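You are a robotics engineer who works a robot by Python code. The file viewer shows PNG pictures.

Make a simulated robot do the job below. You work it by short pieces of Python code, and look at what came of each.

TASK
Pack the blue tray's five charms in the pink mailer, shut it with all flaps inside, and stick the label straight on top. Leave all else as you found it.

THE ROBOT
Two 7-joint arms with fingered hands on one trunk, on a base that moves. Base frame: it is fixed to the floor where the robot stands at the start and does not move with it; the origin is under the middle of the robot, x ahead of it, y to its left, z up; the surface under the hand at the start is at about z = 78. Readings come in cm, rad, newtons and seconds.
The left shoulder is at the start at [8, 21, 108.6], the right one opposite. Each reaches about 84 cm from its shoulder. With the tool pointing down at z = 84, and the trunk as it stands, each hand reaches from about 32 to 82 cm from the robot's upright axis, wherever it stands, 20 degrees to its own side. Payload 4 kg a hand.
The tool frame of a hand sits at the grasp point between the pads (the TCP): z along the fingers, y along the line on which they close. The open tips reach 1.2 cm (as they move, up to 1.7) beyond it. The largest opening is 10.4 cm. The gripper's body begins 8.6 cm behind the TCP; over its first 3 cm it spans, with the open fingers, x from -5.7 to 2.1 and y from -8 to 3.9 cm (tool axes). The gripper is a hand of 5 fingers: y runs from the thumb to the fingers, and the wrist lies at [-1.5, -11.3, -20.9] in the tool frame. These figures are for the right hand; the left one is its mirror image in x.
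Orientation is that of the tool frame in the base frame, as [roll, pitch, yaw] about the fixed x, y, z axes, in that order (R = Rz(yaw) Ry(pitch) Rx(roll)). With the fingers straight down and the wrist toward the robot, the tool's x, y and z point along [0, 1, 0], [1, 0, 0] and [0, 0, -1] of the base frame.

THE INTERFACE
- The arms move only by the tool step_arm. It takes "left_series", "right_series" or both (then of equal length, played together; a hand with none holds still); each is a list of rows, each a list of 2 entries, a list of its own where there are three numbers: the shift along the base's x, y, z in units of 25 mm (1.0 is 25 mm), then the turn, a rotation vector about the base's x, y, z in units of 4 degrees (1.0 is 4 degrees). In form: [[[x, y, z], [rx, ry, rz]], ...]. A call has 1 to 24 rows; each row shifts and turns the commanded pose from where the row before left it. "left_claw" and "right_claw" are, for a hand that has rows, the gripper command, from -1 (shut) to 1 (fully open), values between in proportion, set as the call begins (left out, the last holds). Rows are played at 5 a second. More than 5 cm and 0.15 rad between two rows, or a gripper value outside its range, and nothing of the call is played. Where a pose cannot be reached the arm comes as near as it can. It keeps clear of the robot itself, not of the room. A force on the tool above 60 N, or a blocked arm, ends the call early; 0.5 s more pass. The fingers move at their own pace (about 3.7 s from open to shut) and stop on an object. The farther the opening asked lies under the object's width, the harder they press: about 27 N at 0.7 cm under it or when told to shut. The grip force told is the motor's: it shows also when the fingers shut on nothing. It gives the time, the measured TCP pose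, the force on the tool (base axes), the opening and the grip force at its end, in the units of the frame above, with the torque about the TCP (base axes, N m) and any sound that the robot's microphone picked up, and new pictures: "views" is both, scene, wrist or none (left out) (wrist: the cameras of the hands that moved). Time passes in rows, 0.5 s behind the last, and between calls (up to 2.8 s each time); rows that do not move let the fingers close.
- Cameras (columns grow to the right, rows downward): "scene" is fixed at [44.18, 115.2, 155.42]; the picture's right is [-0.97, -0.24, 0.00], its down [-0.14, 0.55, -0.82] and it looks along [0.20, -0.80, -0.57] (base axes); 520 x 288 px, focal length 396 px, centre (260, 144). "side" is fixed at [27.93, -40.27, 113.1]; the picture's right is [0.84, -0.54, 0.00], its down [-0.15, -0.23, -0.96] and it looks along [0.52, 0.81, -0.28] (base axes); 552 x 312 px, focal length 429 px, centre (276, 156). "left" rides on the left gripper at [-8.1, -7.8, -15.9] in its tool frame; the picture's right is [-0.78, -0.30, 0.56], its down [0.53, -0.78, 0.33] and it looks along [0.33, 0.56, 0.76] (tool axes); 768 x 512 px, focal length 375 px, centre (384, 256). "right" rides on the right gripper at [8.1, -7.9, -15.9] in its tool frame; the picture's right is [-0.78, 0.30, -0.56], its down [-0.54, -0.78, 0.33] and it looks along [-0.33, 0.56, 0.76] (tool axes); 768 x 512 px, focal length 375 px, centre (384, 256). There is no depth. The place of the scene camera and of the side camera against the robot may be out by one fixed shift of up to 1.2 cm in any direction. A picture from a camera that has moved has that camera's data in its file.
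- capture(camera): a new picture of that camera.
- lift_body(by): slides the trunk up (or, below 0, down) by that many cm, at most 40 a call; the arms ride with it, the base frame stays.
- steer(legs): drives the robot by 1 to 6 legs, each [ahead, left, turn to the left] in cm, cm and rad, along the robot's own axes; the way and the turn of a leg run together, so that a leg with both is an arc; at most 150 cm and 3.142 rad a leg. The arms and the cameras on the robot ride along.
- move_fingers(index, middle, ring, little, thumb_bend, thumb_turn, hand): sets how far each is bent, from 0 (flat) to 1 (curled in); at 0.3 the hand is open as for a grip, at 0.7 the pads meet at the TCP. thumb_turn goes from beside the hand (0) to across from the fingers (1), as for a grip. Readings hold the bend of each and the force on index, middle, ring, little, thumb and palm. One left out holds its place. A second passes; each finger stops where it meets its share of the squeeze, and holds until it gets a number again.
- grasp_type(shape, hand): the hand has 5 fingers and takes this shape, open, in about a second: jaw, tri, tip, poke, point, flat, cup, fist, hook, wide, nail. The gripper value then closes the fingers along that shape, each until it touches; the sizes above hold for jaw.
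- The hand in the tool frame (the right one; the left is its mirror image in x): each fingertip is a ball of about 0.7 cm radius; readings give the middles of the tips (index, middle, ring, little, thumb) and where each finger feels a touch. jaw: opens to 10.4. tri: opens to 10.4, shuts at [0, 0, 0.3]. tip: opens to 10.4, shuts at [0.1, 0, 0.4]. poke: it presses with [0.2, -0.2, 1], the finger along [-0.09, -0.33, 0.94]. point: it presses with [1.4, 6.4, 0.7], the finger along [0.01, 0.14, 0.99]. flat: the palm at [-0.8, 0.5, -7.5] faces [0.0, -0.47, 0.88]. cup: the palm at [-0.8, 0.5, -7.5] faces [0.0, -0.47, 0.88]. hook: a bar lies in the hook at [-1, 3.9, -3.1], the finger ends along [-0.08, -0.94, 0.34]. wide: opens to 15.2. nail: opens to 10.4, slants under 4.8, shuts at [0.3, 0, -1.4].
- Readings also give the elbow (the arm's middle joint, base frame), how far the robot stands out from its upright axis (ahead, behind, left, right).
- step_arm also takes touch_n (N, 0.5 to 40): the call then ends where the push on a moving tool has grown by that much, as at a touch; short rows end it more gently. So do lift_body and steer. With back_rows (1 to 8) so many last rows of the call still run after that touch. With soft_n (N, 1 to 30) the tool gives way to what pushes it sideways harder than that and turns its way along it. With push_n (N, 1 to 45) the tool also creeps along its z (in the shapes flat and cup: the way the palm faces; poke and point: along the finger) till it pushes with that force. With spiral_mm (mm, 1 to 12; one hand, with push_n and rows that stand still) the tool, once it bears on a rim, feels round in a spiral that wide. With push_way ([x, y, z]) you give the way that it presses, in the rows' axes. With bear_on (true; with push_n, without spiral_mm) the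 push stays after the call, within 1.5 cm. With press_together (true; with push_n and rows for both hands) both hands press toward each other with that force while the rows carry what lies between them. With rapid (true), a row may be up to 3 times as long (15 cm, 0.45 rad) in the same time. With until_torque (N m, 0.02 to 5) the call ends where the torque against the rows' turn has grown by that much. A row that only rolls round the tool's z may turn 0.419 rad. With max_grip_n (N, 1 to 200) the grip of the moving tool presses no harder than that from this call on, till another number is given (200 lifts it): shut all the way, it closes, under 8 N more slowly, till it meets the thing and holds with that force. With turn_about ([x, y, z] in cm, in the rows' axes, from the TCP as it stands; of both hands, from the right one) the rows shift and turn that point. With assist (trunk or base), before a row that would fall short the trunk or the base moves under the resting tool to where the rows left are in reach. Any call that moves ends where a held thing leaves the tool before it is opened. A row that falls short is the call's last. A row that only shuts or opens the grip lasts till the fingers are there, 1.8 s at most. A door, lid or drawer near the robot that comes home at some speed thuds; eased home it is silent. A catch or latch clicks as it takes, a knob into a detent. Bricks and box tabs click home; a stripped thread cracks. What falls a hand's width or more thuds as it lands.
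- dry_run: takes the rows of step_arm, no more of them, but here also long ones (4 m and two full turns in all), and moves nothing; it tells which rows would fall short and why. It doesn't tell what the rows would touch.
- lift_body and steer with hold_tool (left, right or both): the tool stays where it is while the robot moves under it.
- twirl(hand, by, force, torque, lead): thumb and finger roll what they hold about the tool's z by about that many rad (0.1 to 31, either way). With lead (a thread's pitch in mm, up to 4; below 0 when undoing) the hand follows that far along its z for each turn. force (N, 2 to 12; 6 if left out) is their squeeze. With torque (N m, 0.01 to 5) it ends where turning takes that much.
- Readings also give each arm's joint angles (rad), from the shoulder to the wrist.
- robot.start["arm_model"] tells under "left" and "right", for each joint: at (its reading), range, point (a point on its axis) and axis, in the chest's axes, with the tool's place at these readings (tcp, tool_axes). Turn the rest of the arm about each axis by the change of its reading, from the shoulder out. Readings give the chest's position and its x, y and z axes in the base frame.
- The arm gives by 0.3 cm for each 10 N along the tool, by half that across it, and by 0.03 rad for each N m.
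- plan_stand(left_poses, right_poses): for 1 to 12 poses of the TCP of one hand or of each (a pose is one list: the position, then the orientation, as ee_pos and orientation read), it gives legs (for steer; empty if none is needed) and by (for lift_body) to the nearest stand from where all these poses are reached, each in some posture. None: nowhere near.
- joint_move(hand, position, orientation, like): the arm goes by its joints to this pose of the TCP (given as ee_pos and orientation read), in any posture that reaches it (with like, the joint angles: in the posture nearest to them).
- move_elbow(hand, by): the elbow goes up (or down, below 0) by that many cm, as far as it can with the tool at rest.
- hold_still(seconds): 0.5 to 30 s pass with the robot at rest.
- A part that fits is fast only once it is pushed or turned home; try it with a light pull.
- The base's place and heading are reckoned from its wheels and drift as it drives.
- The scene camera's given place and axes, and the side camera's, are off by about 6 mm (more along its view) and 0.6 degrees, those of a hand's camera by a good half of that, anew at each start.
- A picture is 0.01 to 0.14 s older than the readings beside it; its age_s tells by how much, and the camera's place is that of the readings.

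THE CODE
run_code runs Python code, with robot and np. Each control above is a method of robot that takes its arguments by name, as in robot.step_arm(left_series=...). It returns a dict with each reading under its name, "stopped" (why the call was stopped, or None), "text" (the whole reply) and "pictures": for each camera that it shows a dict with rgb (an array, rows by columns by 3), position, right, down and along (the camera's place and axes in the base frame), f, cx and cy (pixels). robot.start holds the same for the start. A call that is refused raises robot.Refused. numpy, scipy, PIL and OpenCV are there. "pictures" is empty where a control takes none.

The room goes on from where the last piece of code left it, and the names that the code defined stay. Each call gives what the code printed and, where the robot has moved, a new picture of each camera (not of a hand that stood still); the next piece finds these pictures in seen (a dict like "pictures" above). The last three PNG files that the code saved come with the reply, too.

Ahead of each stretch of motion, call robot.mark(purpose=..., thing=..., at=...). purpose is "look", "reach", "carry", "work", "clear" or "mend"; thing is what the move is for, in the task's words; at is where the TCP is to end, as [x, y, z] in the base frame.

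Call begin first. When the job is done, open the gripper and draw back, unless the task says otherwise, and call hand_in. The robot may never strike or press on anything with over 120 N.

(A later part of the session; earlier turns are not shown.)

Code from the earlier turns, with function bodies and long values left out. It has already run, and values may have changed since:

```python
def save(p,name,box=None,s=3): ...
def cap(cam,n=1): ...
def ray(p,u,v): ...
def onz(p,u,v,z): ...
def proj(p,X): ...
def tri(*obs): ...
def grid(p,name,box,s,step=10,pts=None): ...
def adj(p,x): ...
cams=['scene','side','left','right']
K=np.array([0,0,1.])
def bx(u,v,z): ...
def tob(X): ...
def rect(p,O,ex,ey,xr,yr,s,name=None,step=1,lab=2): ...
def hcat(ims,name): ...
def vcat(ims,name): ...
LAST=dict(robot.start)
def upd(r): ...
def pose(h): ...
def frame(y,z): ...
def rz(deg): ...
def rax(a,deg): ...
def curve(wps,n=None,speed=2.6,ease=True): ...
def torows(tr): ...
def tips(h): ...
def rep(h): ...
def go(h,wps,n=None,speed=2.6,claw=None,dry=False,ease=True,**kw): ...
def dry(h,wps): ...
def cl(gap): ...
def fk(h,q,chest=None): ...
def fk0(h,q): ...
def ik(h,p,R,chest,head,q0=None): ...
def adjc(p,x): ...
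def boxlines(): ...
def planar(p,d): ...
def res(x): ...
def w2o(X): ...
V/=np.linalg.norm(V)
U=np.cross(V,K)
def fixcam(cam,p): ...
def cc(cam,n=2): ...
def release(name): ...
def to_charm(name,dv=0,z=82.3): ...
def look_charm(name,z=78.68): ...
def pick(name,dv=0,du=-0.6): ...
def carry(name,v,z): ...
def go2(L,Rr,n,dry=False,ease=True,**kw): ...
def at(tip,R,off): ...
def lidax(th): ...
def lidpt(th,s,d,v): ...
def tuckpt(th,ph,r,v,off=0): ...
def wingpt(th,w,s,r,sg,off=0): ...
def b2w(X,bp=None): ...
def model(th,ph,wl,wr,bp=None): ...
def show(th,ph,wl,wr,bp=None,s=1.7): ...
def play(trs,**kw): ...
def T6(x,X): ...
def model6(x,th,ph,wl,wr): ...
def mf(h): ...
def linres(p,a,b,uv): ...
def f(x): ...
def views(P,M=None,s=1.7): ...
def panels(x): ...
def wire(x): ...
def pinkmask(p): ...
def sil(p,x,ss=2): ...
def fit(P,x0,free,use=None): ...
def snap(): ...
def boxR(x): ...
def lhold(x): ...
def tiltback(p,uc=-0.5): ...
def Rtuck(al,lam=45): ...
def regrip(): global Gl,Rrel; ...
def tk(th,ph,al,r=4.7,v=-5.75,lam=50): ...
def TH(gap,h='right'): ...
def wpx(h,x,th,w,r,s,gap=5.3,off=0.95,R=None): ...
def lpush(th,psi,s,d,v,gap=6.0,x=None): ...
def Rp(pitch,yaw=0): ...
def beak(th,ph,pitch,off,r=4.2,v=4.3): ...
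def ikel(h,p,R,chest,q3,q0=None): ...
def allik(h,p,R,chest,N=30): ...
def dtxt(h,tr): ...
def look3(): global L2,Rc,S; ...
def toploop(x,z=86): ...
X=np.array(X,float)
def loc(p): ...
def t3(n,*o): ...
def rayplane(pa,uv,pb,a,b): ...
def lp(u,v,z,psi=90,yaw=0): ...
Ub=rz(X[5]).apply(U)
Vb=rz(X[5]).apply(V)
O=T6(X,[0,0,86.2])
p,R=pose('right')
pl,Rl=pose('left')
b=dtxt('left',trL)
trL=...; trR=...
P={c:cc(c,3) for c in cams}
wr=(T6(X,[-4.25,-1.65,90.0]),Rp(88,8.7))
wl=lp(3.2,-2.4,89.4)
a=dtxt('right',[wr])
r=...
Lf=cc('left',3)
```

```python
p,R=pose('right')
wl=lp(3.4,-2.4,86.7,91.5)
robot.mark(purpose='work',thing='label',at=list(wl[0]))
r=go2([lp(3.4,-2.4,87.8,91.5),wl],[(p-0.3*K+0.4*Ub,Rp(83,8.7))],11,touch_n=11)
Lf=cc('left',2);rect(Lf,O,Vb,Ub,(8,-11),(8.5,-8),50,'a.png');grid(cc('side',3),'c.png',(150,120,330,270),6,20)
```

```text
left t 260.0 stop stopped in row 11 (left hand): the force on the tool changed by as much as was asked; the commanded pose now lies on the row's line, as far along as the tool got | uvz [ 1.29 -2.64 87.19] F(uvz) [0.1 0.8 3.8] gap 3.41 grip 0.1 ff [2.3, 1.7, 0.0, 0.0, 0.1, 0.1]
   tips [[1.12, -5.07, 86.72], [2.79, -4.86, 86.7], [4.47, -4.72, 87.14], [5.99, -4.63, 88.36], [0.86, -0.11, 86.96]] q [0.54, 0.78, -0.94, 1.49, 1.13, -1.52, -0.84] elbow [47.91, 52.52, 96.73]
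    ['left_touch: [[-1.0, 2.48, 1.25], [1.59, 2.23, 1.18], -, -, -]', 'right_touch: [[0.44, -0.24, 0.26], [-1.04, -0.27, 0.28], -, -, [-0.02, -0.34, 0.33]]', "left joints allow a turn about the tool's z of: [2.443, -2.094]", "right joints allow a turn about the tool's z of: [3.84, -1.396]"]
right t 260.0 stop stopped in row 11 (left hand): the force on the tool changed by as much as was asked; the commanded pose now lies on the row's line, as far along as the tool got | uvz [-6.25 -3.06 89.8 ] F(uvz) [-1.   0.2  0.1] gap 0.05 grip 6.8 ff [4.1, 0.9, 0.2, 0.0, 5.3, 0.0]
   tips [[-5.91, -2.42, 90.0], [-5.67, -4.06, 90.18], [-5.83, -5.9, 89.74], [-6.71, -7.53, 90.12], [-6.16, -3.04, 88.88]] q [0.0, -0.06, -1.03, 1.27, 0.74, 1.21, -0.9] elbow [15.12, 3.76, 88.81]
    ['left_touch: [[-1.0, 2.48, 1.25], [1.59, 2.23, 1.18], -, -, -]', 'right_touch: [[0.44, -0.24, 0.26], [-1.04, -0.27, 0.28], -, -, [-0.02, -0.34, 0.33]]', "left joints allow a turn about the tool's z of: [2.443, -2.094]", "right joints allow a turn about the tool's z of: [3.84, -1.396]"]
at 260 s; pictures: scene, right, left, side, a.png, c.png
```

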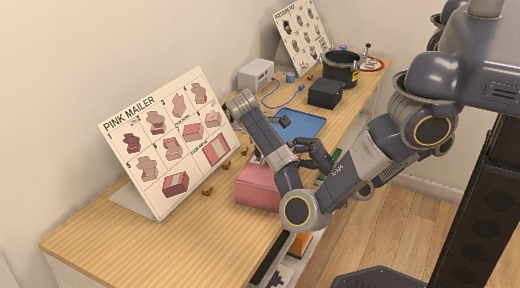

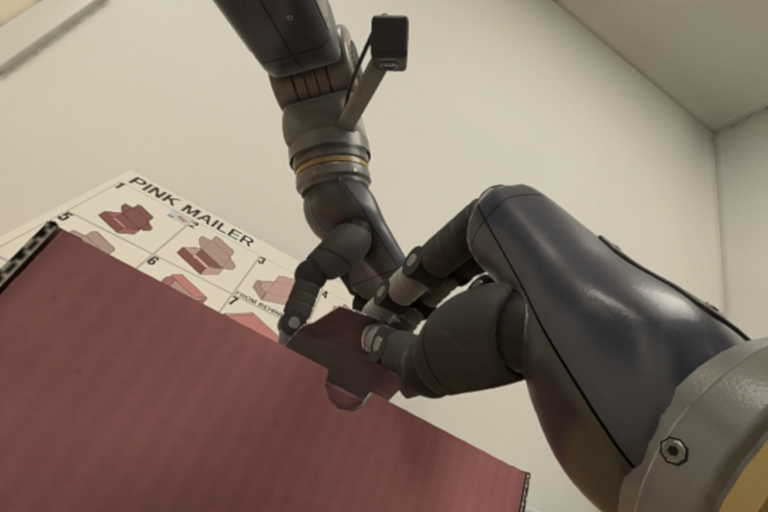

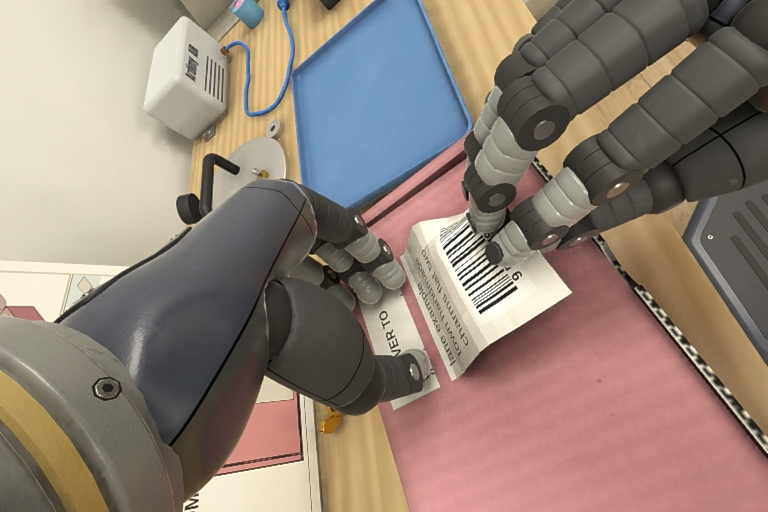

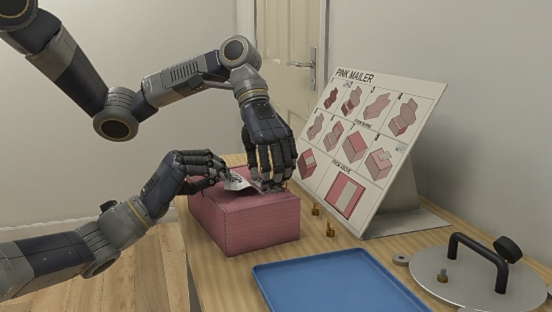

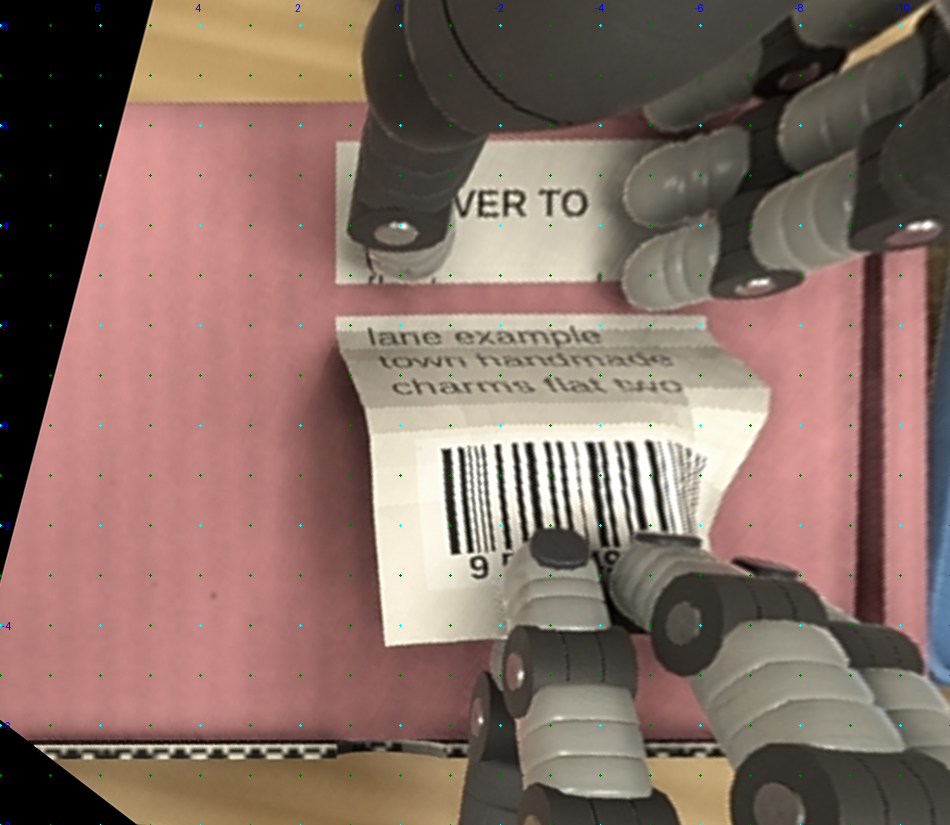

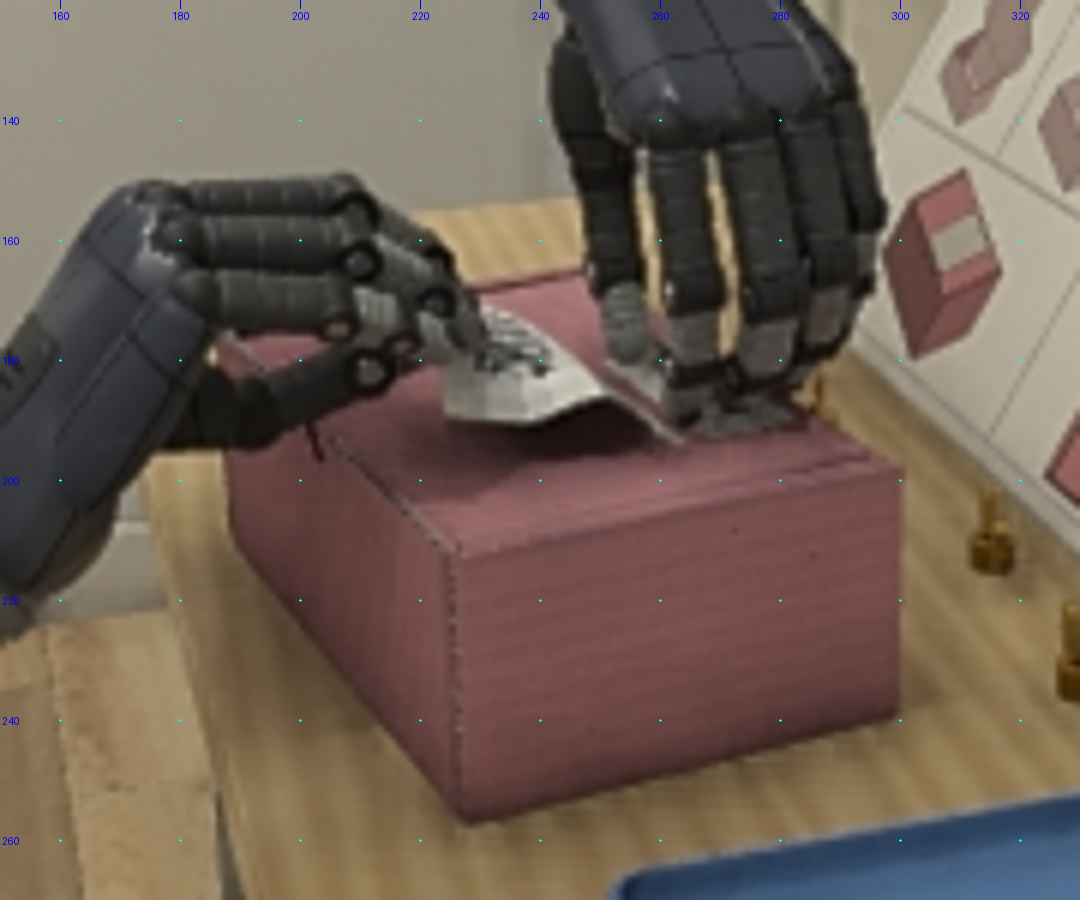

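```python
p,R=pose('right');pl,Rl=pose('left')
robot.mark(purpose='clear',thing='label',at=list(p))
z=[[0,0,0],[0,0,0]]
r=upd(robot.step_arm(left_series=[[[0,0,-0.04],[0,0,0]]]*2+[z]*2,right_series=[z]*4,right_claw=cl(1.5)));rep('left');rep('right')
Lf=cc('left',2);rect(Lf,O,Vb,Ub,(8,-11),(8.5,-8),50,'a.png');grid(cc('side',3),'c.png',(150,120,330,270),6,20)
```

```text
left t 261.3 stop None | uvz [ 1.16 -2.59 87.34] F(uvz) [0.8 0.4 6.5] gap 3.4 grip 0.1 ff [0.9, 5.2, 0.0, 0.0, 0.1, 0.0]
   tips [[0.98, -5.03, 86.87], [2.65, -4.79, 86.88], [4.34, -4.67, 87.29], [5.85, -4.58, 88.51], [0.72, -0.06, 87.11]] q [0.55, 0.78, -0.94, 1.49, 1.12, -1.52, -0.84] elbow [48.13, 52.41, 96.18]
    ['left_mean force: [0.63, -0.72, 5.82]', 'left_touch: [[-1.09, 2.48, 1.21], [1.41, 2.33, 1.18], -, -, -]', 'right_mean force: [0.07, 0.06, -0.05]', 'right_touch: [-, -, -, -, [0.0, -1.53, 0.14]]', "left joints allow a turn about the tool's z of: [2.443, -2.269]", "right joints allow a turn about the tool's z of: [3.84, -1.396]"]
right t 261.3 stop None | uvz [-6.26 -3.04 89.81] F(uvz) [0.9 0.2 0.9] gap 2.14 grip 0.0 ff [0.0, 0.1, 0.1, 0.1, 1.5, 0.0]
   tips [[-5.77, -2.29, 91.2], [-5.52, -4.03, 91.23], [-5.69, -5.67, 91.24], [-6.65, -7.38, 91.71], [-6.31, -3.08, 87.58]] q [0.0, -0.06, -1.03, 1.27, 0.74, 1.21, -0.9] elbow [15.12, 3.76, 88.81]
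    ['left_mean force: [0.63, -0.72, 5.82]', 'left_touch: [[-1.09, 2.48, 1.21], [1.41, 2.33, 1.18], -, -, -]', 'right_mean force: [0.07, 0.06, -0.05]', 'right_touch: [-, -, -, -, [0.0, -1.53, 0.14]]', "left joints allow a turn about the tool's z of: [2.443, -2.269]", "right joints allow a turn about the tool's z of: [3.84, -1.396]"]
at 262 s; pictures: scene, right, side, a.png, c.png
```

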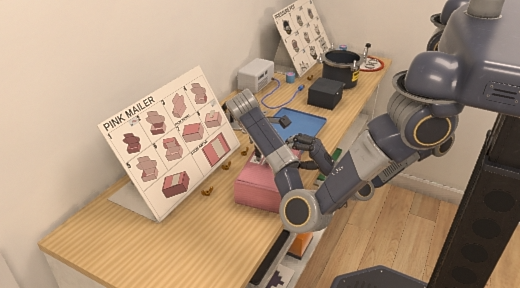

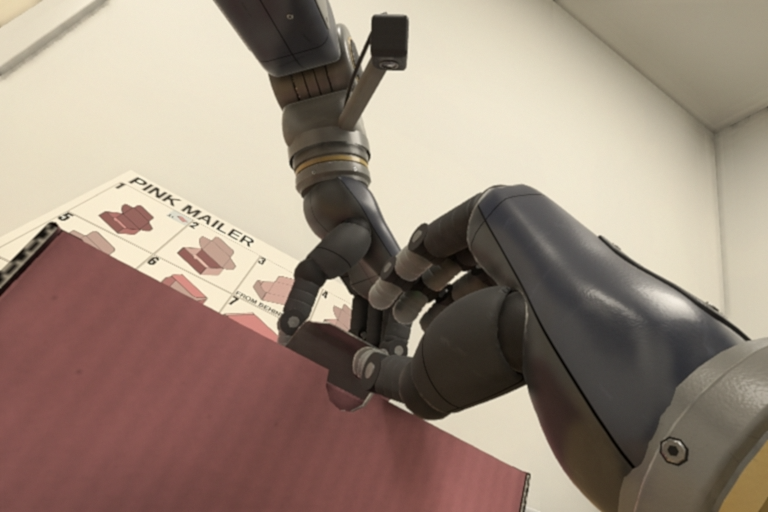

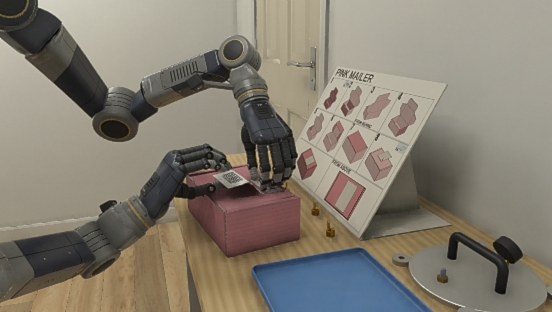

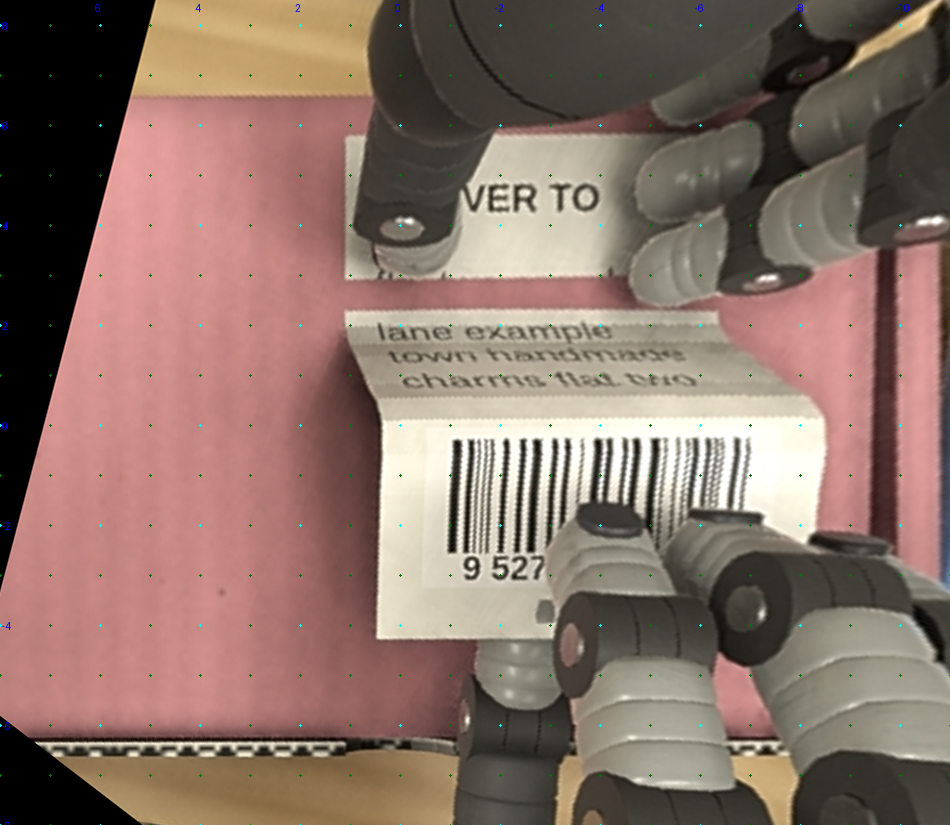

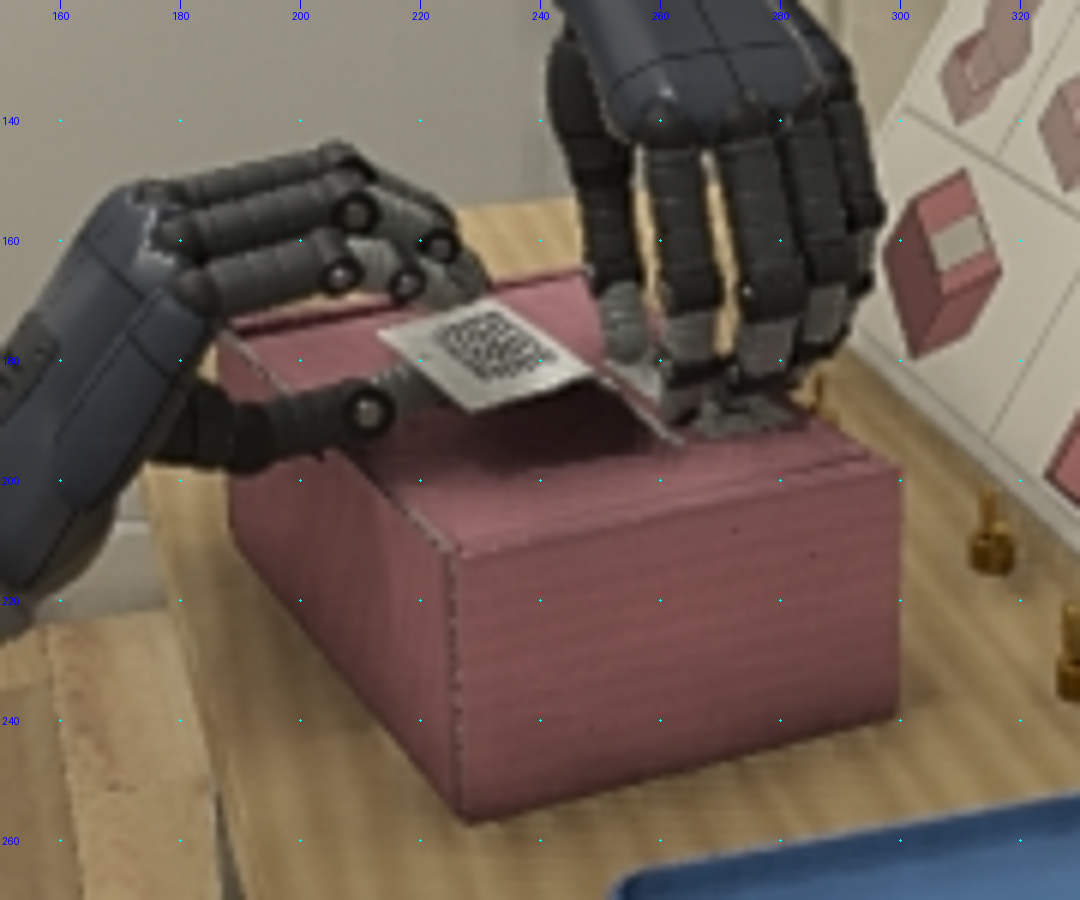

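```python
p,R=pose('right')
w=(p-2.4*Ub,R)
robot.mark(purpose='clear',thing='label',at=list(w[0]))
r=go('right',[w],n=9,ease=False,touch_n=4.5);rep('left')
Lf=cc('left',2);rect(Lf,O,Vb,Ub,(8,-11),(8.5,-8),50,'a.png');grid(cc('side',3),'c.png',(150,120,330,270),6,20)
```

```text
right t 263.5 stop stopped in row 7 (right hand): the force on the tool changed by as much as was asked; the commanded pose now lies on the row's line, as far along as the tool got | uvz [-7.38 -3.44 89.6 ] F(uvz) [ 1.5 -1.6 -0.5] gap 1.86 grip 0.1 ff [0.0, 0.0, 0.0, 0.1, 0.4, 0.0]
   tips [[-6.88, -2.69, 90.99], [-6.63, -4.43, 91.02], [-6.81, -6.08, 91.03], [-7.77, -7.78, 91.5], [-7.4, -3.51, 87.92]] q [-0.0, -0.12, -1.0, 1.29, 0.68, 1.21, -0.88] elbow [13.72, 4.21, 89.05]
    ['left_touch: [-, [1.49, 2.3, 1.21], -, -, -]', 'right_touch: [-, -, -, -, [-0.14, -1.0, 0.34]]', "right joints allow a turn about the tool's z of: [3.84, -1.396]"]
left t 263.5 stop stopped in row 7 (right hand): the force on the tool changed by as much as was asked; the commanded pose now lies on the row's line, as far along as the tool got | uvz [ 0.97 -2.7  87.42] F(uvz) [-1.6 -0.7  2.2] gap 3.37 grip 0.0 ff [0.1, 2.4, 0.1, 0.0, 0.0, 0.0]
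   tips [[0.79, -5.14, 86.96], [2.45, -4.91, 86.96], [4.14, -4.79, 87.38], [5.66, -4.7, 88.59], [0.54, -0.17, 87.18]] q [0.55, 0.77, -0.94, 1.49, 1.13, -1.52, -0.84] elbow [48.05, 52.53, 96.18]
    ['left_touch: [-, [1.49, 2.3, 1.21], -, -, -]', 'right_touch: [-, -, -, -, [-0.14, -1.0, 0.34]]', "right joints allow a turn about the tool's z of: [3.84, -1.396]"]
at 264 s; pictures: scene, right, side, a.png, c.png
```

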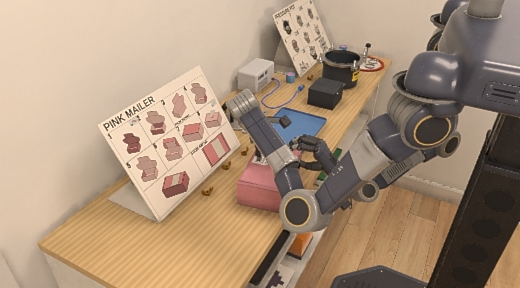

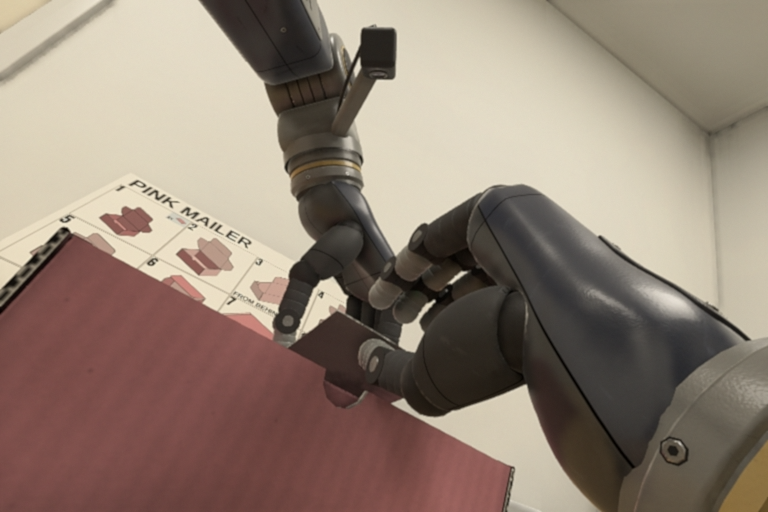

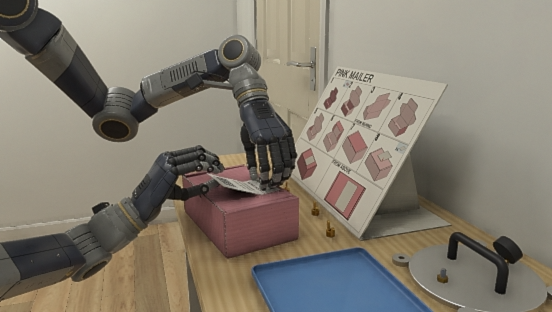

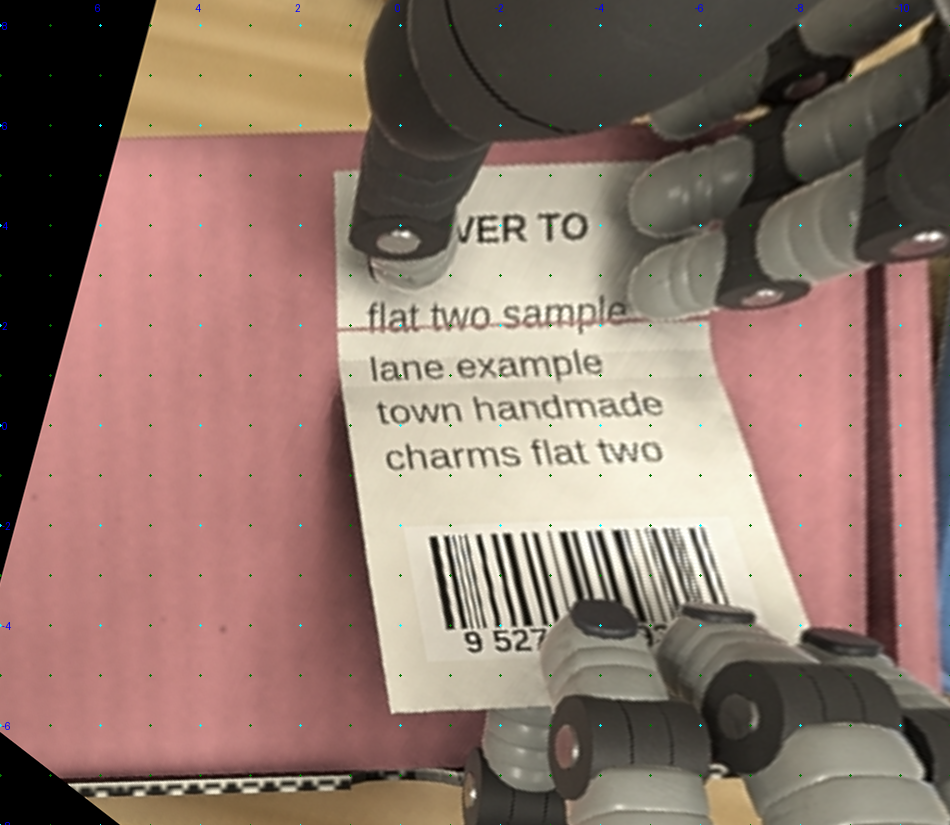

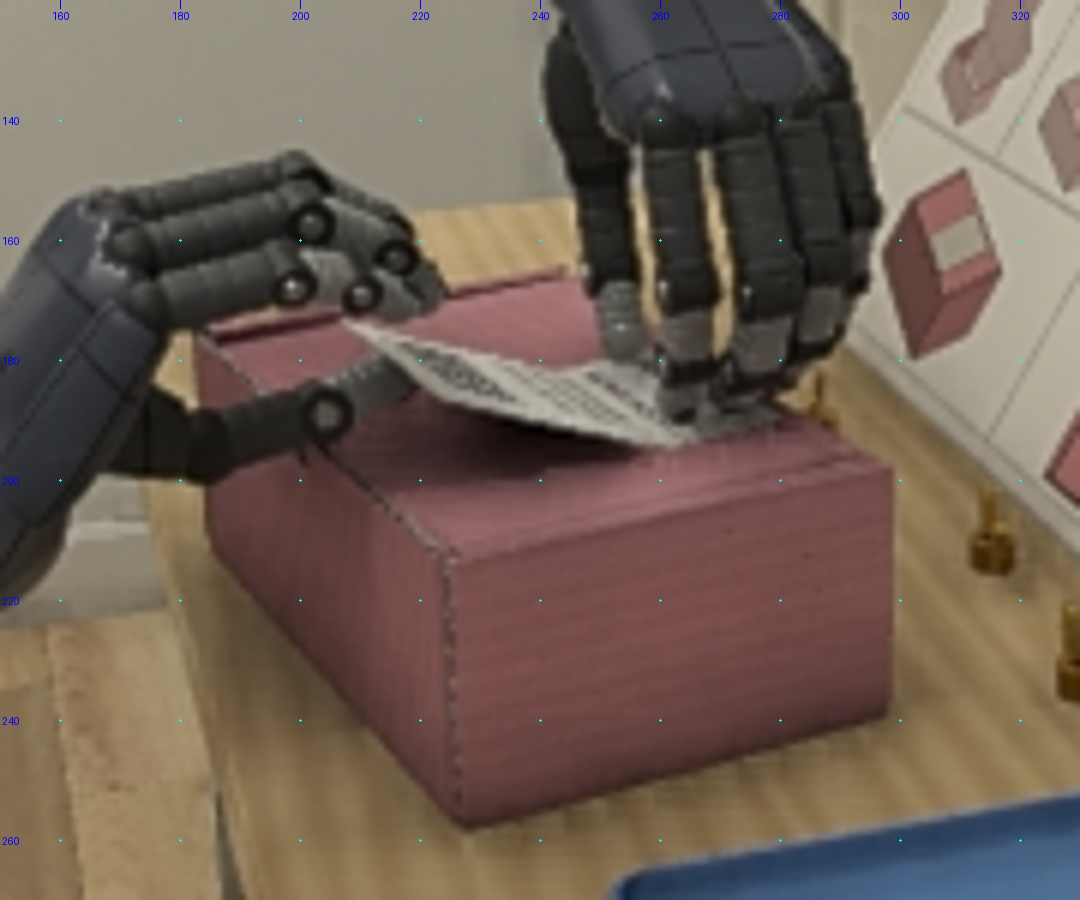

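```python
p,R=pose('right');th=tips('right')[4];off=R.inv().apply(th-p);print(off)
tr=[at(th-Ub*(0.9*t**1.3)+0.15*K*min(1,3*t),Rp(83-55*t,8.7),off) for t in np.linspace(0,1,15)[1:]]
a=dtxt('right',tr+[(tr[-1][0]-3*Ub,tr[-1][1])]);print(a)
if a.startswith('every'):
    robot.mark(purpose='work',thing='label',at=list(pose('left')[0]))
    rv=list(Ub*(1.3/4/2)*np.sign((lp(0,0,0,90)[1]*lp(0,0,0,91.5)[1].inv()).as_rotvec()@Ub))
    r=upd(robot.step_arm(left_series=[[[0,0,0],rv]]*2+[z],push_n=14,bear_on=True));rep('left')
    robot.mark(purpose='work',thing='label',at=list(tr[-1][0]))
    r=play({'right':tr},touch_n=7);rep('left')
    Lf=cc('left',2);rect(Lf,O,Vb,Ub,(8,-11),(8.5,-8),50,'a.png');grid(cc('side',3),'c.png',(150,120,330,270),6,20)
```

```text
[-0.06 -1.67  0.16]
every row is in reach
left t 264.4 stop None | uvz [ 1.   -2.68 87.21] F(uvz) [-0.8  0.4 15.4] gap 3.51 grip 0.1 ff [5.2, 1.9, 0.1, 0.0, 7.4, 0.1]
   tips [[0.79, -5.16, 86.85], [2.47, -4.9, 86.81], [4.16, -4.79, 87.24], [5.67, -4.68, 88.47], [0.63, -0.27, 86.97]] q [0.56, 0.76, -0.94, 1.49, 1.13, -1.51, -0.86] elbow [47.77, 52.63, 96.15]
    ['left_still pressing with: 14', 'left_touch: [[-1.0, 2.67, 1.22], [1.29, 2.3, 1.34], -, -, [-0.4, -2.87, 1.26]]', "left joints allow a turn about the tool's z of: [2.443, -2.269]"]
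right t 268.4 stop None | uvz [-6.99 -3.44 89.02] F(uvz) [ 0.7  0.6 -0.6] gap 1.45 grip 0.1 ff [0.0, 0.1, 0.0, 0.0, 0.1, 0.1]
   tips [[-5.61, -2.56, 89.31], [-5.34, -4.3, 89.34], [-5.34, -5.92, 89.69], [-5.41, -7.49, 90.95], [-8.24, -3.64, 88.05]] q [-0.26, 0.1, -0.85, 1.9, 2.31, 1.26, -2.21] elbow [20.14, 3.39, 88.68]
    ['left_still pressing with: 14', 'left_touch: [[-1.01, 1.94, 1.07], [1.4, 2.01, 0.96], -, -, [-0.48, -1.78, 1.14]]', "right joints allow a turn about the tool's z of: [4.887, -0.349]"]
left t 268.4 stop None | uvz [ 1.2  -2.75 87.09] F(uvz) [ 0.3 -1.2 14.8] gap 3.15 grip 0.0 ff [3.9, 2.4, 0.0, 0.0, 8.2, 0.0]
   tips [[0.91, -4.88, 86.79], [2.7, -4.75, 86.84], [4.37, -4.85, 87.12], [5.88, -4.72, 88.35], [0.84, -1.27, 87.01]] q [0.55, 0.76, -0.93, 1.49, 1.14, -1.5, -0.87] elbow [47.59, 52.6, 96.11]
    ['left_still pressing with: 14', 'left_touch: [[-1.01, 1.94, 1.07], [1.4, 2.01, 0.96], -, -, [-0.48, -1.78, 1.14]]', "right joints allow a turn about the tool's z of: [4.887, -0.349]"]
at 268 s; pictures: scene, right, side, a.png, c.png
```

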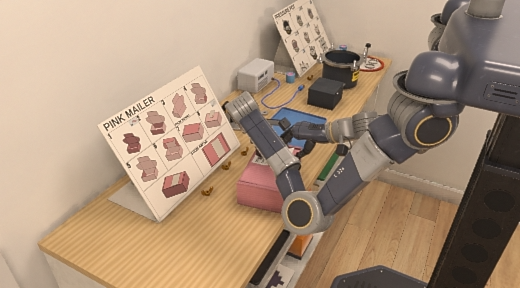

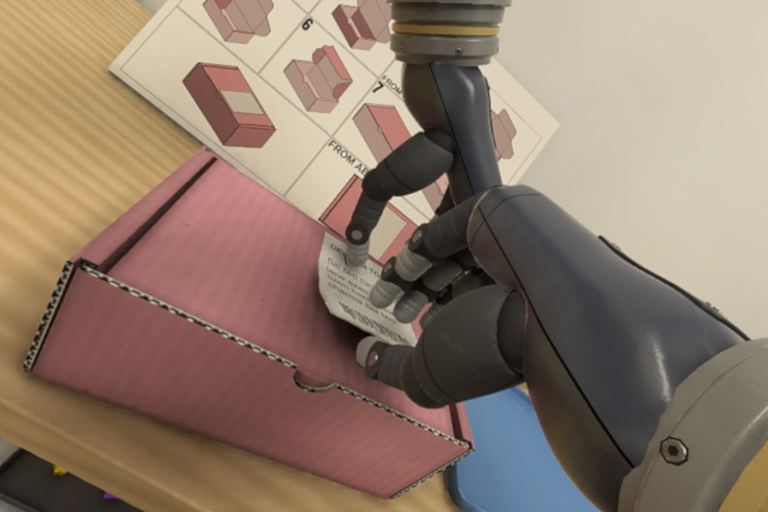

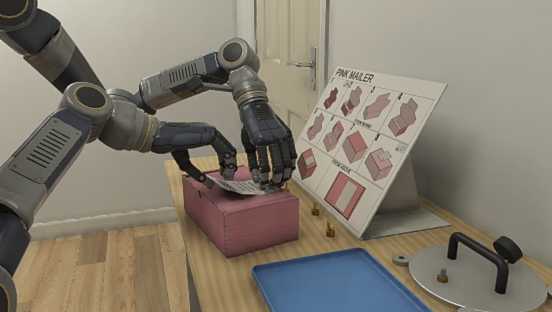

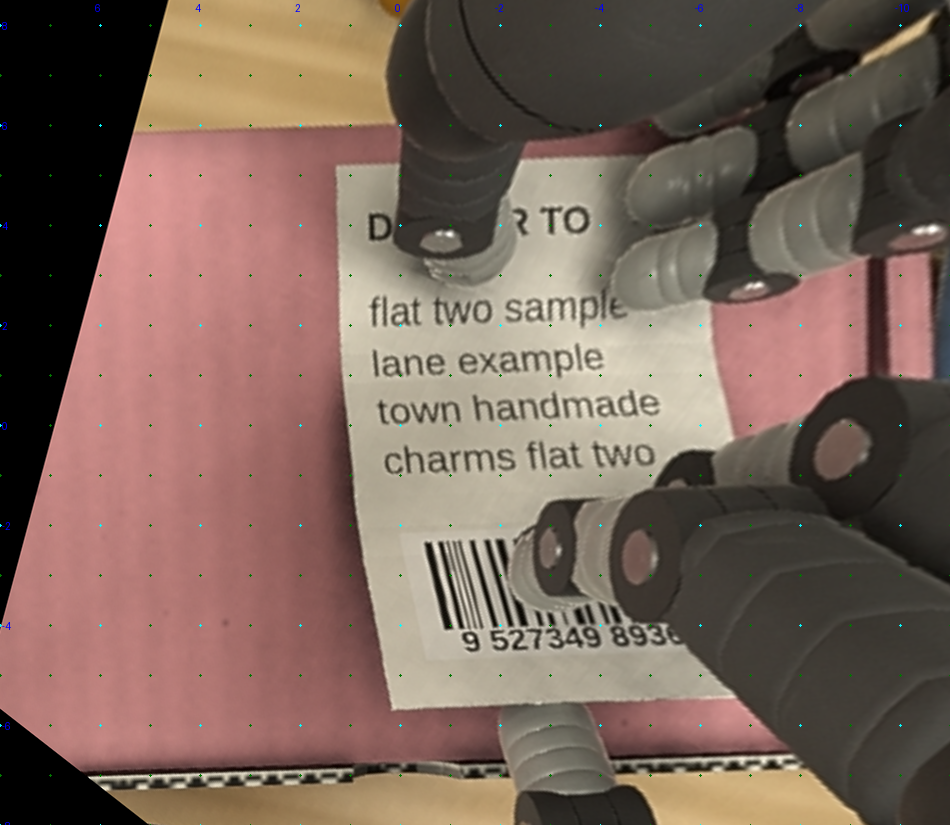

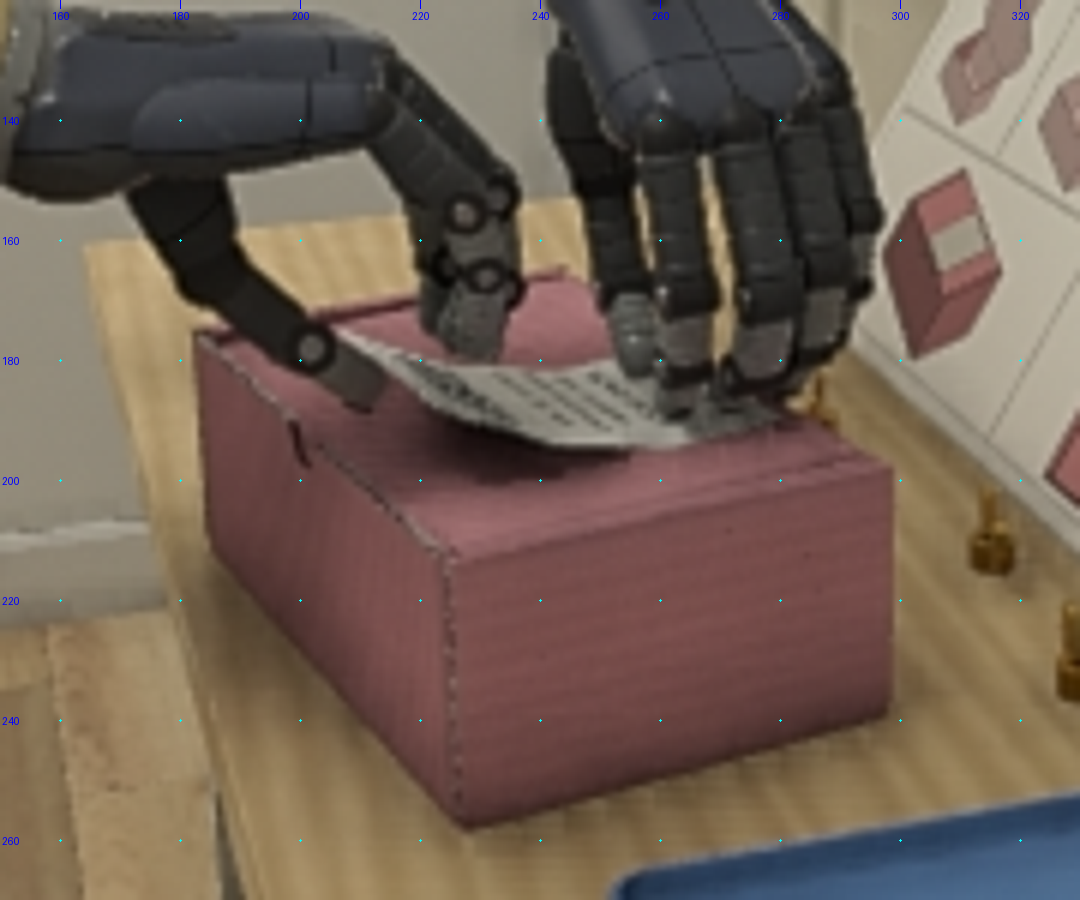

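```python
X[0]+=-0.52;X[1]+=-0.03;X[5]=10.5
Ub=rz(X[5]).apply(U);Vb=rz(X[5]).apply(V);O=T6(X,[0,0,86.2])
def rp(u,v,z,pit=0): return (T6(X,[u,v,z]),Rp(pit,X[5]))
p,R=pose('right');pl,Rl=pose('left');print(loc(p),loc(pl))
trR=curve([(p,R),(p-1.3*Ub+0.1*K,R),rp(-5.6,-1.7,91.2,24),rp(-1,-0.9,91,12),rp(4.2,-0.1,88.0,-1)],20)[1:]
trL=[(pl,Rl)]*4+curve([(pl,Rl),(pl+1.6*K+0.6*Vb,Rl),lp(3.8,6.5,89,89),lp(3.8,8.4,87.7,89)],11)[1:];trL+=[trL[-1]]*5
stroke=[rp(-4.7,-0.1,86.7,-1),rp(-4.7,-5,86.7,-1),rp(4.2,-5,87.1,-1)]
a=robot.dry_run(left_series=torows([(pl,Rl)]+trL+[trL[-1]]*3),right_series=torows([(p,R)]+trR+stroke))['text'];print(a)
if a.startswith('every'):
    robot.mark(purpose='reach',thing='label',at=list(trR[-1][0]))
    r=play({'left':trL,'right':trR},left_claw=cl(1.2),right_claw=cl(1.2))
    Rt=cc('right',2);Lf=cc('left',2);rect(Lf,O,Vb,Ub,(12,-12),(8.5,-8),45,'a.png');rect(Rt,O,Vb,Ub,(12,-12),(8.5,-8),45,'b.png');grid(cc('side',3),'c.png',(150,100,330,270),6,20)
```

```text
[-4.26289335 -1.94855427 89.02      ] [ 3.91181028 -2.76164748 87.09      ]
every row is in reach
left fingertips at the last pose, as now bent (base frame): [[65.0, 31.3, 86.8], [66.7, 31.0, 86.8], [68.4, 30.5, 87.1], [69.9, 30.3, 88.3], [65.7, 34.9, 86.9]]
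right fingertips at the last pose, as now bent (base frame): [[66.9, 20.3, 86.7], [66.9, 18.6, 86.7], [66.8, 16.9, 87.1], [66.9, 15.4, 88.3], [63.9, 19.9, 86.9]]
left t 270.2 stop stopped in row 5 (left hand): the held thing left the tool; the commanded pose is now the measured one | uvz [ 1.2  -2.89 87.05] F(uvz) [ 1.3 -1.5  2.1] gap 1.63 grip 10.6 ff [0.1, 2.8, 0.0, 0.1, 0.1, 0.0]
   tips [[0.85, -4.07, 86.82], [2.48, -4.05, 86.8], [4.2, -3.75, 87.12], [5.6, -3.84, 88.34], [1.08, -2.53, 87.14]] q [0.55, 0.75, -0.93, 1.49, 1.14, -1.5, -0.87] elbow [47.59, 53.02, 95.94]
    ['left_touch: [-, [1.22, 1.0, 1.05], -, -, -]', "left joints allow a turn about the tool's z of: [2.443, -2.094]", "right joints allow a turn about the tool's z of: [4.538, -0.349]"]
right t 270.2 stop stopped in row 5 (left hand): the held thing left the tool; the commanded pose is now the measured one | uvz [-7.98 -3.46 89.84] F(uvz) [-0.1  0.4  0.1] gap 1.18 grip 0.0 ff [0.0, 0.0, 0.0, 0.0, 0.1, 0.0]
   tips [[-6.75, -2.6, 90.07], [-6.38, -4.28, 90.06], [-6.36, -6.0, 90.39], [-6.41, -7.49, 91.59], [-9.06, -3.62, 88.97]] q [-0.27, 0.1, -0.85, 1.96, 2.35, 1.32, -2.26] elbow [20.27, 3.12, 88.65]
    ['left_touch: [-, [1.22, 1.0, 1.05], -, -, -]', "left joints allow a turn about the tool's z of: [2.443, -2.094]", "right joints allow a turn about the tool's z of: [4.538, -0.349]"]
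at 270 s; pictures: scene, right, left, side, a.png, b.png, c.png
```

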